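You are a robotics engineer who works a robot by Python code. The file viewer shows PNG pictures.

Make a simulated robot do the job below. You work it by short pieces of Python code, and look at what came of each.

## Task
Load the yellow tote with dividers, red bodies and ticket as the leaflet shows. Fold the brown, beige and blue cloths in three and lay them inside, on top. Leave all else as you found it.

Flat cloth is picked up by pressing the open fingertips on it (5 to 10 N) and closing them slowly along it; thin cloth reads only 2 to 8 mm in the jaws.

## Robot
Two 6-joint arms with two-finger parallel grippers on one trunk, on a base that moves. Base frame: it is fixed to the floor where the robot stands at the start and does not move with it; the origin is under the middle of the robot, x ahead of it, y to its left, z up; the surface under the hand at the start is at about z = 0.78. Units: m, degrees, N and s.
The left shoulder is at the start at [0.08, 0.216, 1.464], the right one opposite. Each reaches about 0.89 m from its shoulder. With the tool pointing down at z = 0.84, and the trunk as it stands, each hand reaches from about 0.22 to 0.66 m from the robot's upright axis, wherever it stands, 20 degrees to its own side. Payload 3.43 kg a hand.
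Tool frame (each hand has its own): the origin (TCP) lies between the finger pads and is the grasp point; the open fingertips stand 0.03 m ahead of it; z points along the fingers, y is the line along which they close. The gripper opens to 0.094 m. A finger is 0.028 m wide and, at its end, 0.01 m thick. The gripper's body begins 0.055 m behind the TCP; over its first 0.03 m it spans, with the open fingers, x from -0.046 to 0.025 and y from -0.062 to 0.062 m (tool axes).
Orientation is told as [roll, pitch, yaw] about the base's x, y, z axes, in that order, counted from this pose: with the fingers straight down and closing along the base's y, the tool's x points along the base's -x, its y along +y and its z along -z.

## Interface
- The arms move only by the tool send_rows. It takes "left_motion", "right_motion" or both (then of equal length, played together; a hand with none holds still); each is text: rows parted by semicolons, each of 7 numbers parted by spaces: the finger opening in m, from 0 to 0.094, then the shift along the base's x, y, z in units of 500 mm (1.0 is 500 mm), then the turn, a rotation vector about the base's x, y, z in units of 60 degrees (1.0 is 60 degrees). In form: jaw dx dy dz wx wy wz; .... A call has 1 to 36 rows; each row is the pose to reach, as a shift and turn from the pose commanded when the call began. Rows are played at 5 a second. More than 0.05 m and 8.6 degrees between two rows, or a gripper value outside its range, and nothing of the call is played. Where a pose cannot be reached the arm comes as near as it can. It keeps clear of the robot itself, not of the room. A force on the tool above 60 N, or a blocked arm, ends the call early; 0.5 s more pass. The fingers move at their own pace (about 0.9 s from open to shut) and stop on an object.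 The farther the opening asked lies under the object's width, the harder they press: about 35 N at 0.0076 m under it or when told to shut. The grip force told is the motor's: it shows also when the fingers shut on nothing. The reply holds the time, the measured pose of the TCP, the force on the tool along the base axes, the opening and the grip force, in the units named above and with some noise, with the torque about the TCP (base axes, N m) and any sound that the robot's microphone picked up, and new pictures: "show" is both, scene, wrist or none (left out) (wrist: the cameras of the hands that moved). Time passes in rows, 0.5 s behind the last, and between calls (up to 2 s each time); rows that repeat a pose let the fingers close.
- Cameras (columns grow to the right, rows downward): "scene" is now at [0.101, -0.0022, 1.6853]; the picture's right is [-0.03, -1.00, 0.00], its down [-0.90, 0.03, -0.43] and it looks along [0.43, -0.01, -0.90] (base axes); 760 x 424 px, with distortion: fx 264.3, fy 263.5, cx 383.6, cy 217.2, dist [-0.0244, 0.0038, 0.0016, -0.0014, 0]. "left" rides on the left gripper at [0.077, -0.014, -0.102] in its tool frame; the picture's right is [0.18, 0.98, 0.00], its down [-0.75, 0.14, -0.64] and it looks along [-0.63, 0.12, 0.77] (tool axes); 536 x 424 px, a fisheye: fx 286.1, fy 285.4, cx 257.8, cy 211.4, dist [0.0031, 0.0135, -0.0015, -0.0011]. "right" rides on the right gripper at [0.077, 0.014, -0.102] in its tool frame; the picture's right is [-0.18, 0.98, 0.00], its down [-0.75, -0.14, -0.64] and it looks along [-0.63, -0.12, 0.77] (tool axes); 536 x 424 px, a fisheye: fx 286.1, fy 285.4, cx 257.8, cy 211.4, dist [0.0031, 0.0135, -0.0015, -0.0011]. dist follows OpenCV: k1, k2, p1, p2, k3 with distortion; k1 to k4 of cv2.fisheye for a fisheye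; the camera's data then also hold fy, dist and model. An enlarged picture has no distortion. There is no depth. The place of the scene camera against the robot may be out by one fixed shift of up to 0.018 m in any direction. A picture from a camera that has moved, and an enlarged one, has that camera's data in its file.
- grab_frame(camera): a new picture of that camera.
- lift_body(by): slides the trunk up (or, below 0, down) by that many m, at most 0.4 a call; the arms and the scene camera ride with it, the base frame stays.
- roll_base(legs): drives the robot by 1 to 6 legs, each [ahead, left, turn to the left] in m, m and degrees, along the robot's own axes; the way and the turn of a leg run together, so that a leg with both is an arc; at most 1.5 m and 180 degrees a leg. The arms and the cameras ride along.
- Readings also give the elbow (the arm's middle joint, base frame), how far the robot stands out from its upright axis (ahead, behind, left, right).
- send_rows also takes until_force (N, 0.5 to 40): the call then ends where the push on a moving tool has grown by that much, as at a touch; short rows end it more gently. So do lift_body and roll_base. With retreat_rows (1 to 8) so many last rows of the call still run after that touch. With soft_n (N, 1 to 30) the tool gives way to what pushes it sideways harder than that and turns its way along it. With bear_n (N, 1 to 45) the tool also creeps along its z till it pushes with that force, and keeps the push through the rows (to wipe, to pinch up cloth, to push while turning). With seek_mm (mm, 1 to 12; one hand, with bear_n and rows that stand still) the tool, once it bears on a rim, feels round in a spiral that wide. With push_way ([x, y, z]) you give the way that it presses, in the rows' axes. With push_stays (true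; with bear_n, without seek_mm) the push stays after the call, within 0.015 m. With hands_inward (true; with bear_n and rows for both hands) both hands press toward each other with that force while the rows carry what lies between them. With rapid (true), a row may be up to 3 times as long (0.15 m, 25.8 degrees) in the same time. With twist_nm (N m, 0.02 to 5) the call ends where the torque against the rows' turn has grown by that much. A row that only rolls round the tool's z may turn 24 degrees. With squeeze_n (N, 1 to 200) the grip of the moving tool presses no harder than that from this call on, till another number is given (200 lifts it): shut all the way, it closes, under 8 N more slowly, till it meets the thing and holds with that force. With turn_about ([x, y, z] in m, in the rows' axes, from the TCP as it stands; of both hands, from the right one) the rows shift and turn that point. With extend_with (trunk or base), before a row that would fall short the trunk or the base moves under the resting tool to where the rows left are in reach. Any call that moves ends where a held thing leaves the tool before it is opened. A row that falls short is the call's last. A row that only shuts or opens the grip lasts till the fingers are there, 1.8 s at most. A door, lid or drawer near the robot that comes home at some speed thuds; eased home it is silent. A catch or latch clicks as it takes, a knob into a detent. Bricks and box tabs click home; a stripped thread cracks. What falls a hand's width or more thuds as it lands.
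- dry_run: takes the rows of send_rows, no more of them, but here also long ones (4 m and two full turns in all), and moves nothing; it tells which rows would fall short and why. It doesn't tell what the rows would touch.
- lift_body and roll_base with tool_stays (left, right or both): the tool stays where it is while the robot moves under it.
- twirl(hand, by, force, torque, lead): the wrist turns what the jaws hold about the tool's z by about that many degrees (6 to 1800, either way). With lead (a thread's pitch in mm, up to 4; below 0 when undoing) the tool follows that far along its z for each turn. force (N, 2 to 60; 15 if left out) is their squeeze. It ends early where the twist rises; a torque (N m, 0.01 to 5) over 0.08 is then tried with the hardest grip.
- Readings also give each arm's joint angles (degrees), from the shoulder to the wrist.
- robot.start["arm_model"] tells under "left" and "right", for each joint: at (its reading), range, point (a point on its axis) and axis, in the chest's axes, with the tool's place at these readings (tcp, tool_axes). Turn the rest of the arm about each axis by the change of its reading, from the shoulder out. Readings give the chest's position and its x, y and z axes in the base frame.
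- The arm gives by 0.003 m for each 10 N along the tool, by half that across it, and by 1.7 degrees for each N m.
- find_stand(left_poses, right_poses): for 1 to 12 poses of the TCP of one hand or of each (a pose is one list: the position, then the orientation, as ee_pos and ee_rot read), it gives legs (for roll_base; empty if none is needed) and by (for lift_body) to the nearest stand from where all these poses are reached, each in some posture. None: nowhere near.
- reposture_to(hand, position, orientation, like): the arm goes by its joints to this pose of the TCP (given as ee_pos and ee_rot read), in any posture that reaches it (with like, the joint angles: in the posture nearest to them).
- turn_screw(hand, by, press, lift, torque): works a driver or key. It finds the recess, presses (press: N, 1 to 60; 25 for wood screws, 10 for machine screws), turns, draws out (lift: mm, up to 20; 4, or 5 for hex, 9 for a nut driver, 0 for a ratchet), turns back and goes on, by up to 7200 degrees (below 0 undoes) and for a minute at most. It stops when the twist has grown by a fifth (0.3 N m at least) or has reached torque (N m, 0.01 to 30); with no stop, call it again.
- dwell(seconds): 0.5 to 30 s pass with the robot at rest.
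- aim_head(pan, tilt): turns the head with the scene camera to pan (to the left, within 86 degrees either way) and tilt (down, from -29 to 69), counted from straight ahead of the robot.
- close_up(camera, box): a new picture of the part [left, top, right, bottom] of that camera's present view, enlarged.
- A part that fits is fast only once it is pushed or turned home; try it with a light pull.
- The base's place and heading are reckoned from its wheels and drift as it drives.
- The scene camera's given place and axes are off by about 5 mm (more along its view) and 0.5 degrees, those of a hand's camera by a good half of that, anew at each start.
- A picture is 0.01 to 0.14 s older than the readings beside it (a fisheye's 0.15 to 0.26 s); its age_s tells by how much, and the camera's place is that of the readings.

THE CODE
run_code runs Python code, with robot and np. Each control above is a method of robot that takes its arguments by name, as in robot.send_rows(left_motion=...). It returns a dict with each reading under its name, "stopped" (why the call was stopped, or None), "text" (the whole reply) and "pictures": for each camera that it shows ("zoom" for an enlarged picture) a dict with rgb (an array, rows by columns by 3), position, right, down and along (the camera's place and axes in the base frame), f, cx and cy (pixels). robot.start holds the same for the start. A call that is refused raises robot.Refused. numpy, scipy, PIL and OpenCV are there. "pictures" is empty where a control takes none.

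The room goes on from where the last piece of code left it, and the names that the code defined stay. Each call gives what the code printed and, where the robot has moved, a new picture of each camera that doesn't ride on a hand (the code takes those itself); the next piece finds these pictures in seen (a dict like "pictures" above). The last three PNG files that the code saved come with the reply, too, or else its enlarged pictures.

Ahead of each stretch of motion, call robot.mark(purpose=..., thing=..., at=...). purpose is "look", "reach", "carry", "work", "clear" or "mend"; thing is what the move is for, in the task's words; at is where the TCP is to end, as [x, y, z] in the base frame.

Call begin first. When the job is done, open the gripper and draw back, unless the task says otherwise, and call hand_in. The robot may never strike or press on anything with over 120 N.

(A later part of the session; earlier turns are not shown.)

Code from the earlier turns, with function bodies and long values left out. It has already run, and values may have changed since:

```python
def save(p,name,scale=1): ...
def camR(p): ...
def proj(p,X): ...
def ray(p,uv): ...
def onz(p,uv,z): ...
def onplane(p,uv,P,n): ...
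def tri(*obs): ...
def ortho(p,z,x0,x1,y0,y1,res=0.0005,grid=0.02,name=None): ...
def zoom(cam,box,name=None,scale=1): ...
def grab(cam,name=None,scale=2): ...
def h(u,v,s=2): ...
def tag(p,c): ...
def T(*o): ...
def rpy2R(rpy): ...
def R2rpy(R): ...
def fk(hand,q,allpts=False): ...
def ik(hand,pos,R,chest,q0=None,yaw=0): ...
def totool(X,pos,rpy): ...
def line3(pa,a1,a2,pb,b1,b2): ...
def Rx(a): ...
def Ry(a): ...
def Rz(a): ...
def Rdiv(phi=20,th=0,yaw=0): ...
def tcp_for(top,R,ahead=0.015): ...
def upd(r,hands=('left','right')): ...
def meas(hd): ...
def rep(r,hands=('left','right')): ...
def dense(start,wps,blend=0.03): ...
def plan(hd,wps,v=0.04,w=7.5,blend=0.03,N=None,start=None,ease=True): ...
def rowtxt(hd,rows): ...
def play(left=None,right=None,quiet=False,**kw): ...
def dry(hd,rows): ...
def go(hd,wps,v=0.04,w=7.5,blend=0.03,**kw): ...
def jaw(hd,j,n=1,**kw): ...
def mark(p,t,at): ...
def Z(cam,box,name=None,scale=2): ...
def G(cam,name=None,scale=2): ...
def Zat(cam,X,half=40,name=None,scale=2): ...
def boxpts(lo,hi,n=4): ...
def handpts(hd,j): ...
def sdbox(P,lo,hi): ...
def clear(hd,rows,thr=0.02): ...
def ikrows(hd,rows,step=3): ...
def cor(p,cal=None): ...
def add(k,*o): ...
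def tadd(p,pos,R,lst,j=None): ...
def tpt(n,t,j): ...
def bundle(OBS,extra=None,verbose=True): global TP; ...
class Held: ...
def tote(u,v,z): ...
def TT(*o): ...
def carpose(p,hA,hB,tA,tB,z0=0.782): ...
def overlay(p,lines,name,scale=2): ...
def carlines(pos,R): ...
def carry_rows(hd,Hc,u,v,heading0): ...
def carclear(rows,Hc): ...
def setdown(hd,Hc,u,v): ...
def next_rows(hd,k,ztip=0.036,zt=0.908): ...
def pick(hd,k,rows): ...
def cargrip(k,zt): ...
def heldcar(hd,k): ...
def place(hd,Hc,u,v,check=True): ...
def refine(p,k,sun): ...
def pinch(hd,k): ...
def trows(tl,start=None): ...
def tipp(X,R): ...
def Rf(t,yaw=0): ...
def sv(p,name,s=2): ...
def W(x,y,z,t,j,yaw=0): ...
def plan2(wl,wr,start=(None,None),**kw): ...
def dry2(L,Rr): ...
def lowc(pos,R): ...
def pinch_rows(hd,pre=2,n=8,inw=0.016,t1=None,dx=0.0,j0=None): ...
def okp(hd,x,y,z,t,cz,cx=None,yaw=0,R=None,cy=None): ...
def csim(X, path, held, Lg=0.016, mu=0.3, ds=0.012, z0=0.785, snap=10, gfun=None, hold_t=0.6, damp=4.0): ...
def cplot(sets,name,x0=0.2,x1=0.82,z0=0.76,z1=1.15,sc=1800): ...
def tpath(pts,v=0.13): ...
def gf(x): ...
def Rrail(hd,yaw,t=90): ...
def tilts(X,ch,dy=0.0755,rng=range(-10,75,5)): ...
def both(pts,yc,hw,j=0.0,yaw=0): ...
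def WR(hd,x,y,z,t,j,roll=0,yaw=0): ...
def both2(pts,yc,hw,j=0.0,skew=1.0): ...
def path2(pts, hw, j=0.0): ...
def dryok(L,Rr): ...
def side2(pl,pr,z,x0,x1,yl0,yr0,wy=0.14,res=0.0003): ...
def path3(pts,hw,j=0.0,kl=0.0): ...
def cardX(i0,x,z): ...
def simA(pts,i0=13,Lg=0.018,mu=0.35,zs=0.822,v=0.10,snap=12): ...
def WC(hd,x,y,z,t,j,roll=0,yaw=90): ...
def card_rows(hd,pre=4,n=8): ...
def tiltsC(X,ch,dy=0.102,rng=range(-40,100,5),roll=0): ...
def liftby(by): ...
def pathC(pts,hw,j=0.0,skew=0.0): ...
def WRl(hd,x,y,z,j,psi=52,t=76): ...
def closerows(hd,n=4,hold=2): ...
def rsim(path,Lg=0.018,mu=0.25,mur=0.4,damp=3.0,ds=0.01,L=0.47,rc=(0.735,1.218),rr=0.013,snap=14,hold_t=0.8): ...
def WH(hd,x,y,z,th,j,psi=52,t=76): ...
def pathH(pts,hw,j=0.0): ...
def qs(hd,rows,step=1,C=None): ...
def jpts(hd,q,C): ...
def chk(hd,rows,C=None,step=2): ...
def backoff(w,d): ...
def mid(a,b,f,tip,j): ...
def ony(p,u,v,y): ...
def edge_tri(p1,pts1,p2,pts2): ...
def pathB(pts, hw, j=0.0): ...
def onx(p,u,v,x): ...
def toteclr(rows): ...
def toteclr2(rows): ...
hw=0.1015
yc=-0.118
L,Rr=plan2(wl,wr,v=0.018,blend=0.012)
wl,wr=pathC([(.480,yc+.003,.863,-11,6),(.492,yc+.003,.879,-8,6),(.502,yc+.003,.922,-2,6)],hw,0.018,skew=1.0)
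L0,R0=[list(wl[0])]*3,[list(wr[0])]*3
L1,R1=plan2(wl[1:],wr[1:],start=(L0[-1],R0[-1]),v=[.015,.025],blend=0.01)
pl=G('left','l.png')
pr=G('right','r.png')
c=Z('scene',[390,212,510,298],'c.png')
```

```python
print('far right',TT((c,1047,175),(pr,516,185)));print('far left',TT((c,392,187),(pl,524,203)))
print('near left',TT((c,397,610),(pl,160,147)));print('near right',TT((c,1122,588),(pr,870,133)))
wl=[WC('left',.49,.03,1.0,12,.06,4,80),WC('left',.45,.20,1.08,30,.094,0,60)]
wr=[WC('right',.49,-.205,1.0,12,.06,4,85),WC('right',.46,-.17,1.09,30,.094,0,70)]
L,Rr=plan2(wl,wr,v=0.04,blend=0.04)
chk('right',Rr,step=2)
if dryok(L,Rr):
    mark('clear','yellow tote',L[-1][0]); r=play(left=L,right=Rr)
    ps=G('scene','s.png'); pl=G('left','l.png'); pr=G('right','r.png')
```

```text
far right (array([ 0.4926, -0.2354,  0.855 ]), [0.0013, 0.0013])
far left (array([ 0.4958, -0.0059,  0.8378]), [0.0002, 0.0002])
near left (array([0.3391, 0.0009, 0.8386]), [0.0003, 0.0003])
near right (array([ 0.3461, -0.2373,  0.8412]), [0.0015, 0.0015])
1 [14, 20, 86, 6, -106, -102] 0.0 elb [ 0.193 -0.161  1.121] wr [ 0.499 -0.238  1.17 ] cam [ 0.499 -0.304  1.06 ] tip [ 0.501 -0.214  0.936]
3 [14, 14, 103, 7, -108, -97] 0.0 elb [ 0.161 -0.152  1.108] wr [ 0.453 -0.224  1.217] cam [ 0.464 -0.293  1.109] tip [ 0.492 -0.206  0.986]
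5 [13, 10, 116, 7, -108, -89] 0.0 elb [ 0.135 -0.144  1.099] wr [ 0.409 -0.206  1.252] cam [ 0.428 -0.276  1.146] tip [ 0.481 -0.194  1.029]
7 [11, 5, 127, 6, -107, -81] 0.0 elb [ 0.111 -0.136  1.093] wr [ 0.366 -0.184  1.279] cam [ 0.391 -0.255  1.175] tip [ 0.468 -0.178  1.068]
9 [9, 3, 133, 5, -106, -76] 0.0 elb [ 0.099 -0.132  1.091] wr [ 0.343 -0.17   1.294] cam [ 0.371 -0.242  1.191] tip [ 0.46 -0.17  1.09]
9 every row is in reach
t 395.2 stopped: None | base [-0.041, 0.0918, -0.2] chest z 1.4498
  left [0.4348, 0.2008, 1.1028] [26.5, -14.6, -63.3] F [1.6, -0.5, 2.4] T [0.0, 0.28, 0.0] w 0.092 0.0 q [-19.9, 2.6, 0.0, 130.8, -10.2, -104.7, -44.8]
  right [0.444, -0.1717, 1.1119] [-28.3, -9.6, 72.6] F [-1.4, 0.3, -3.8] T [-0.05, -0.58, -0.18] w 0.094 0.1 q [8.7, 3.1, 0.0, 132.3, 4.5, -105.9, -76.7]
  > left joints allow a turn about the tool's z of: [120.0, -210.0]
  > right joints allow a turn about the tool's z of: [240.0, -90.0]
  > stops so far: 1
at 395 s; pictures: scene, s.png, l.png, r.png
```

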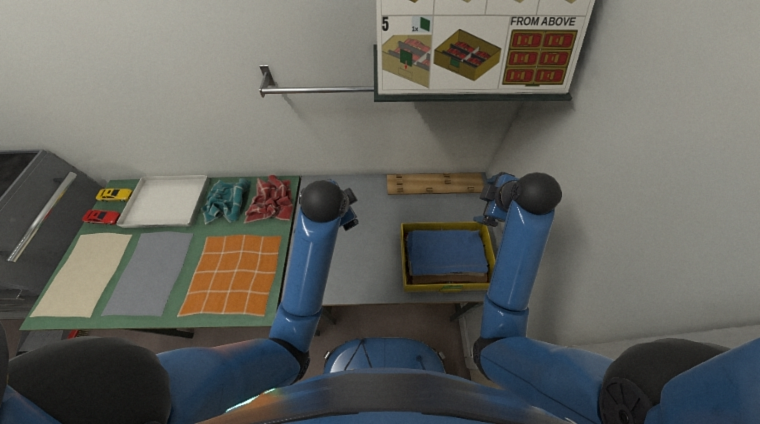

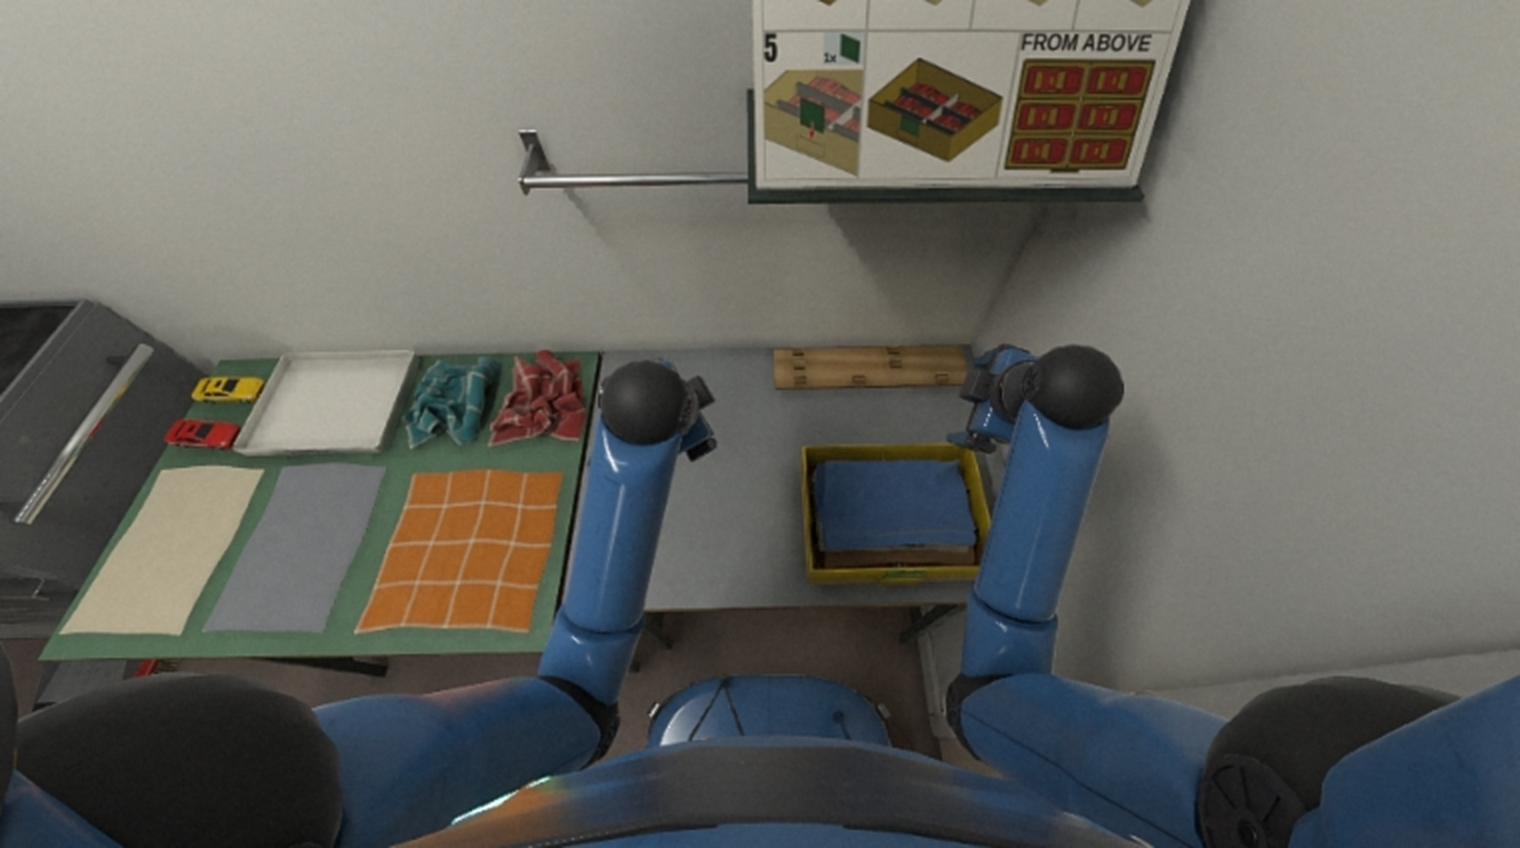

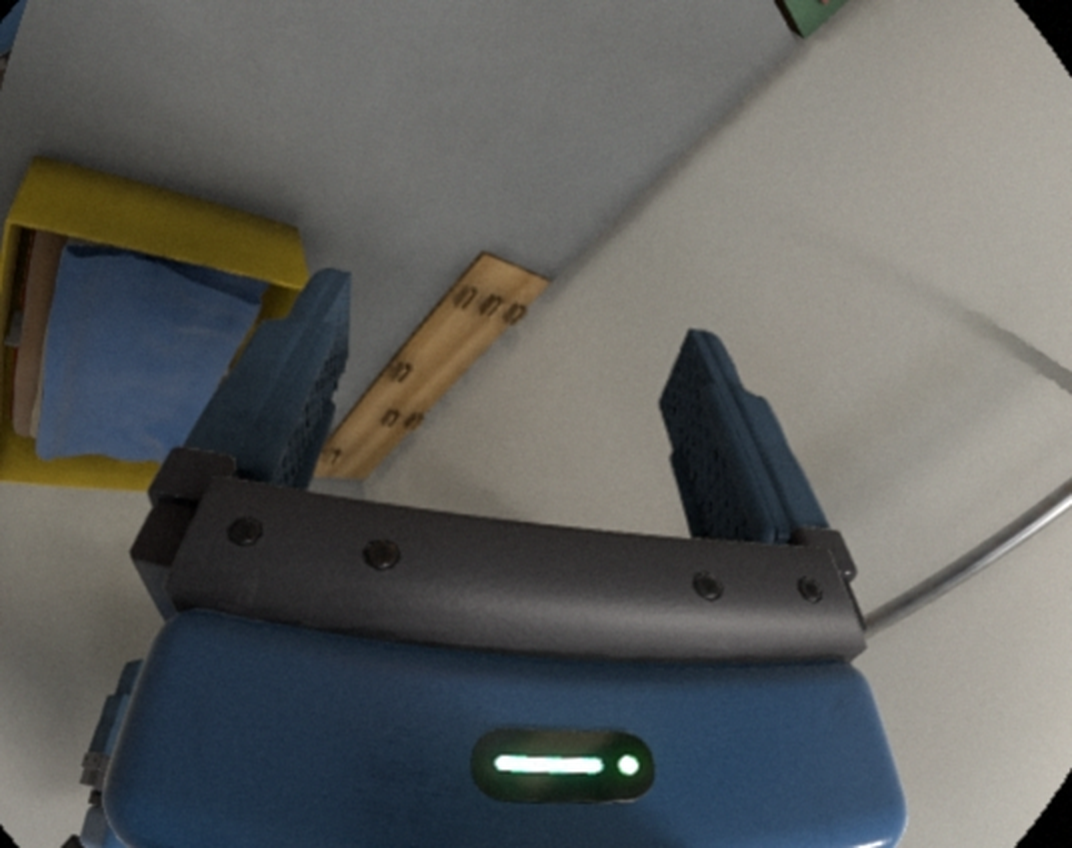

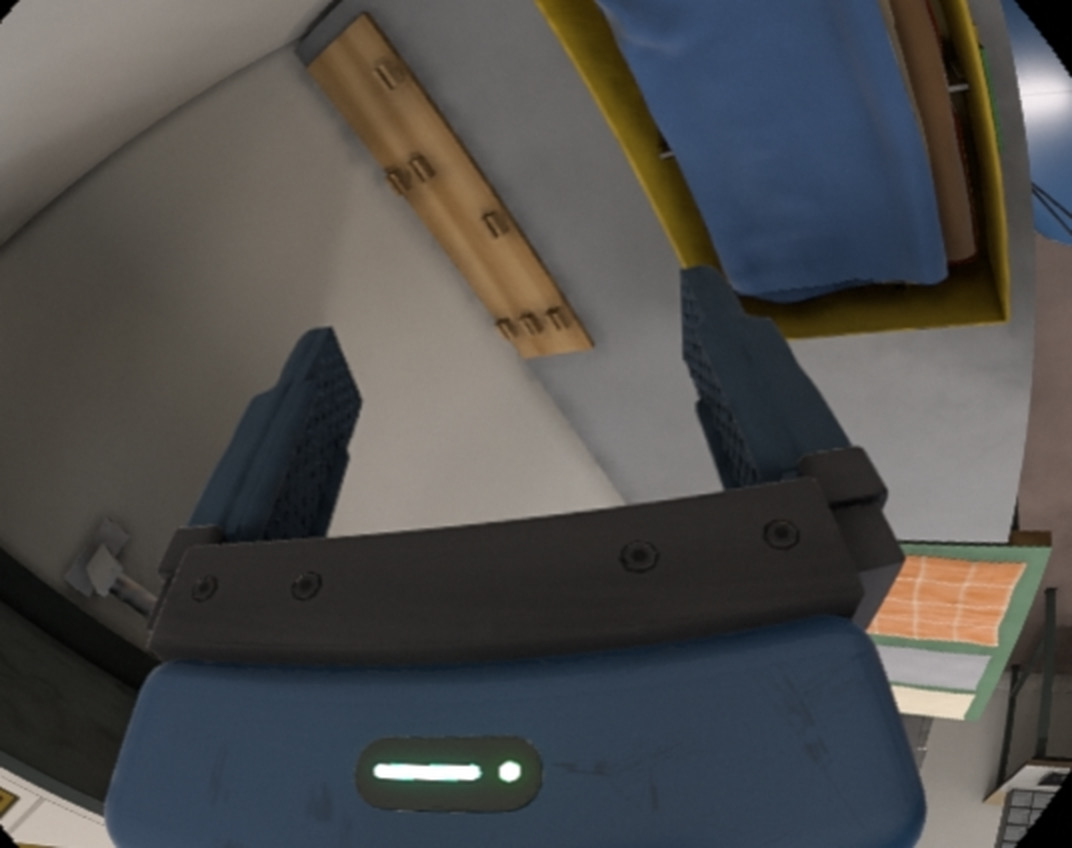

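```python
c=Z('scene',[390,212,510,298],'c.png'); a=Z('scene',[370,0,610,105],'a.png')
```

```text
at 395 s; pictures: c.png, a.png
```

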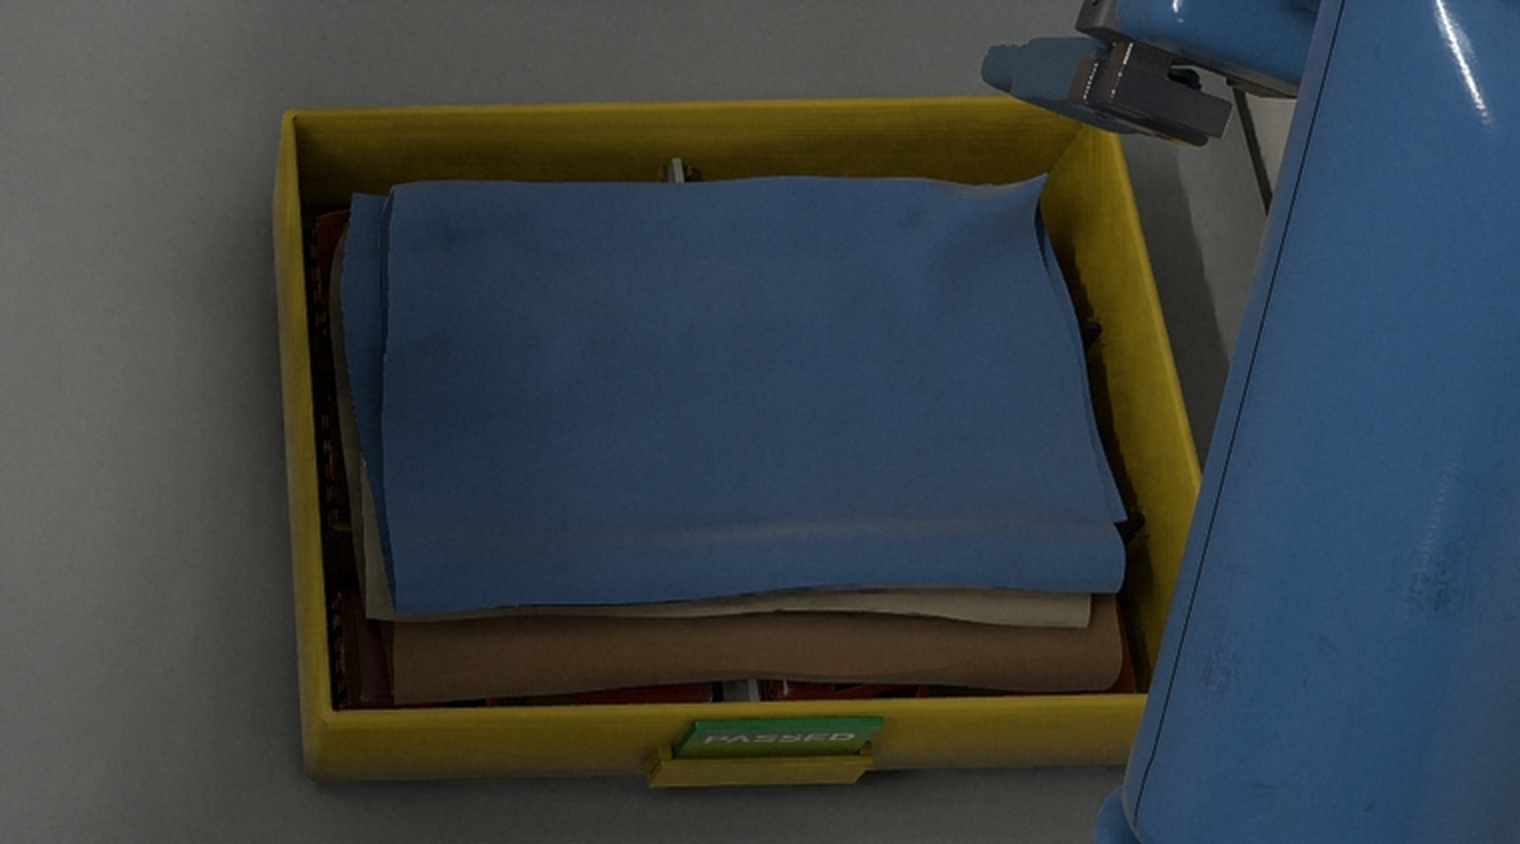

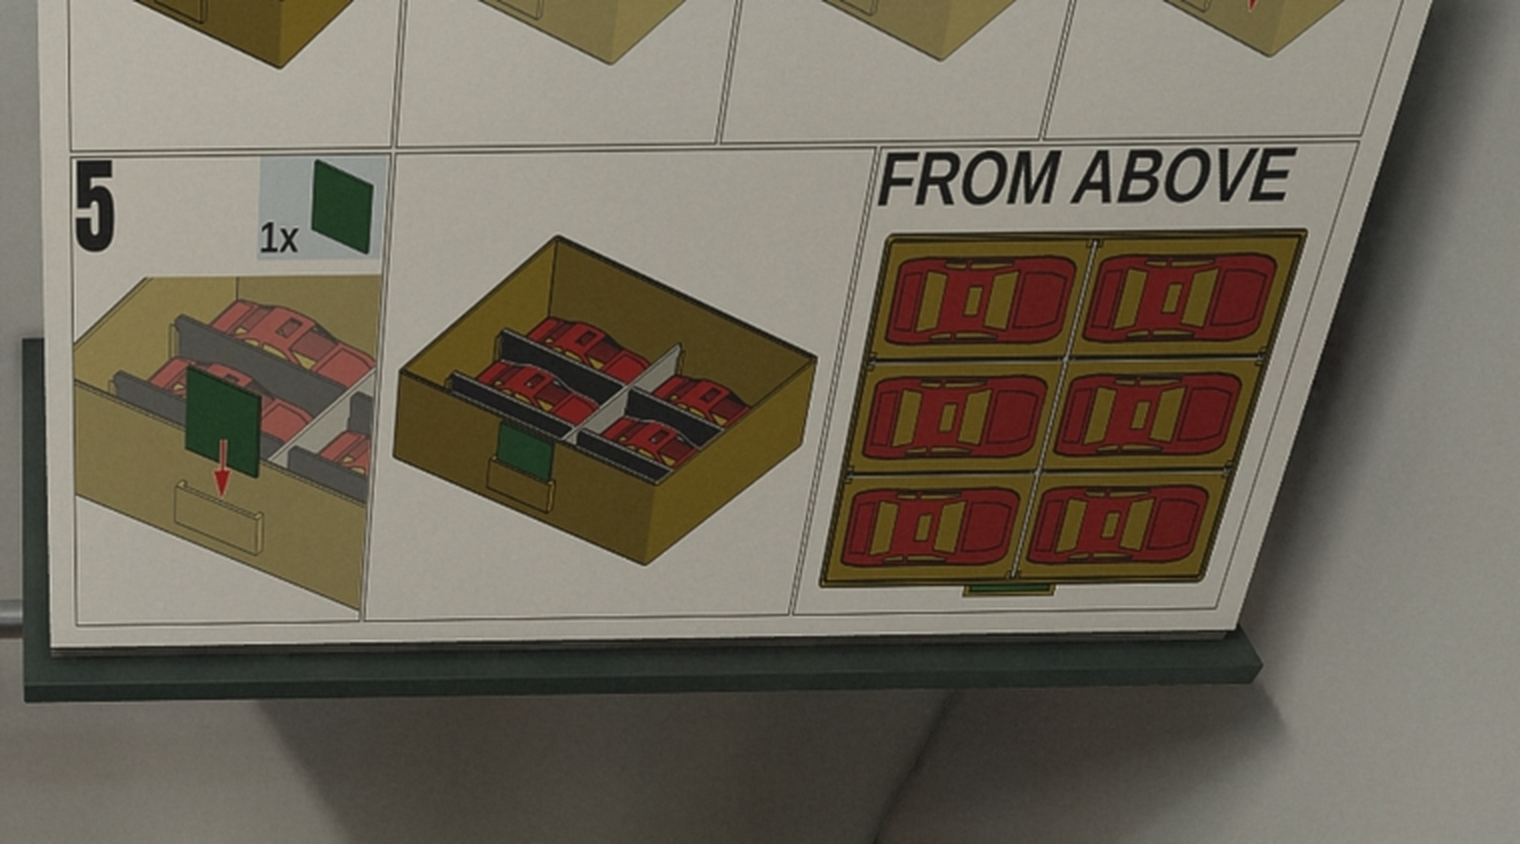

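Request:
hand_in()

```text
Handed in.
```

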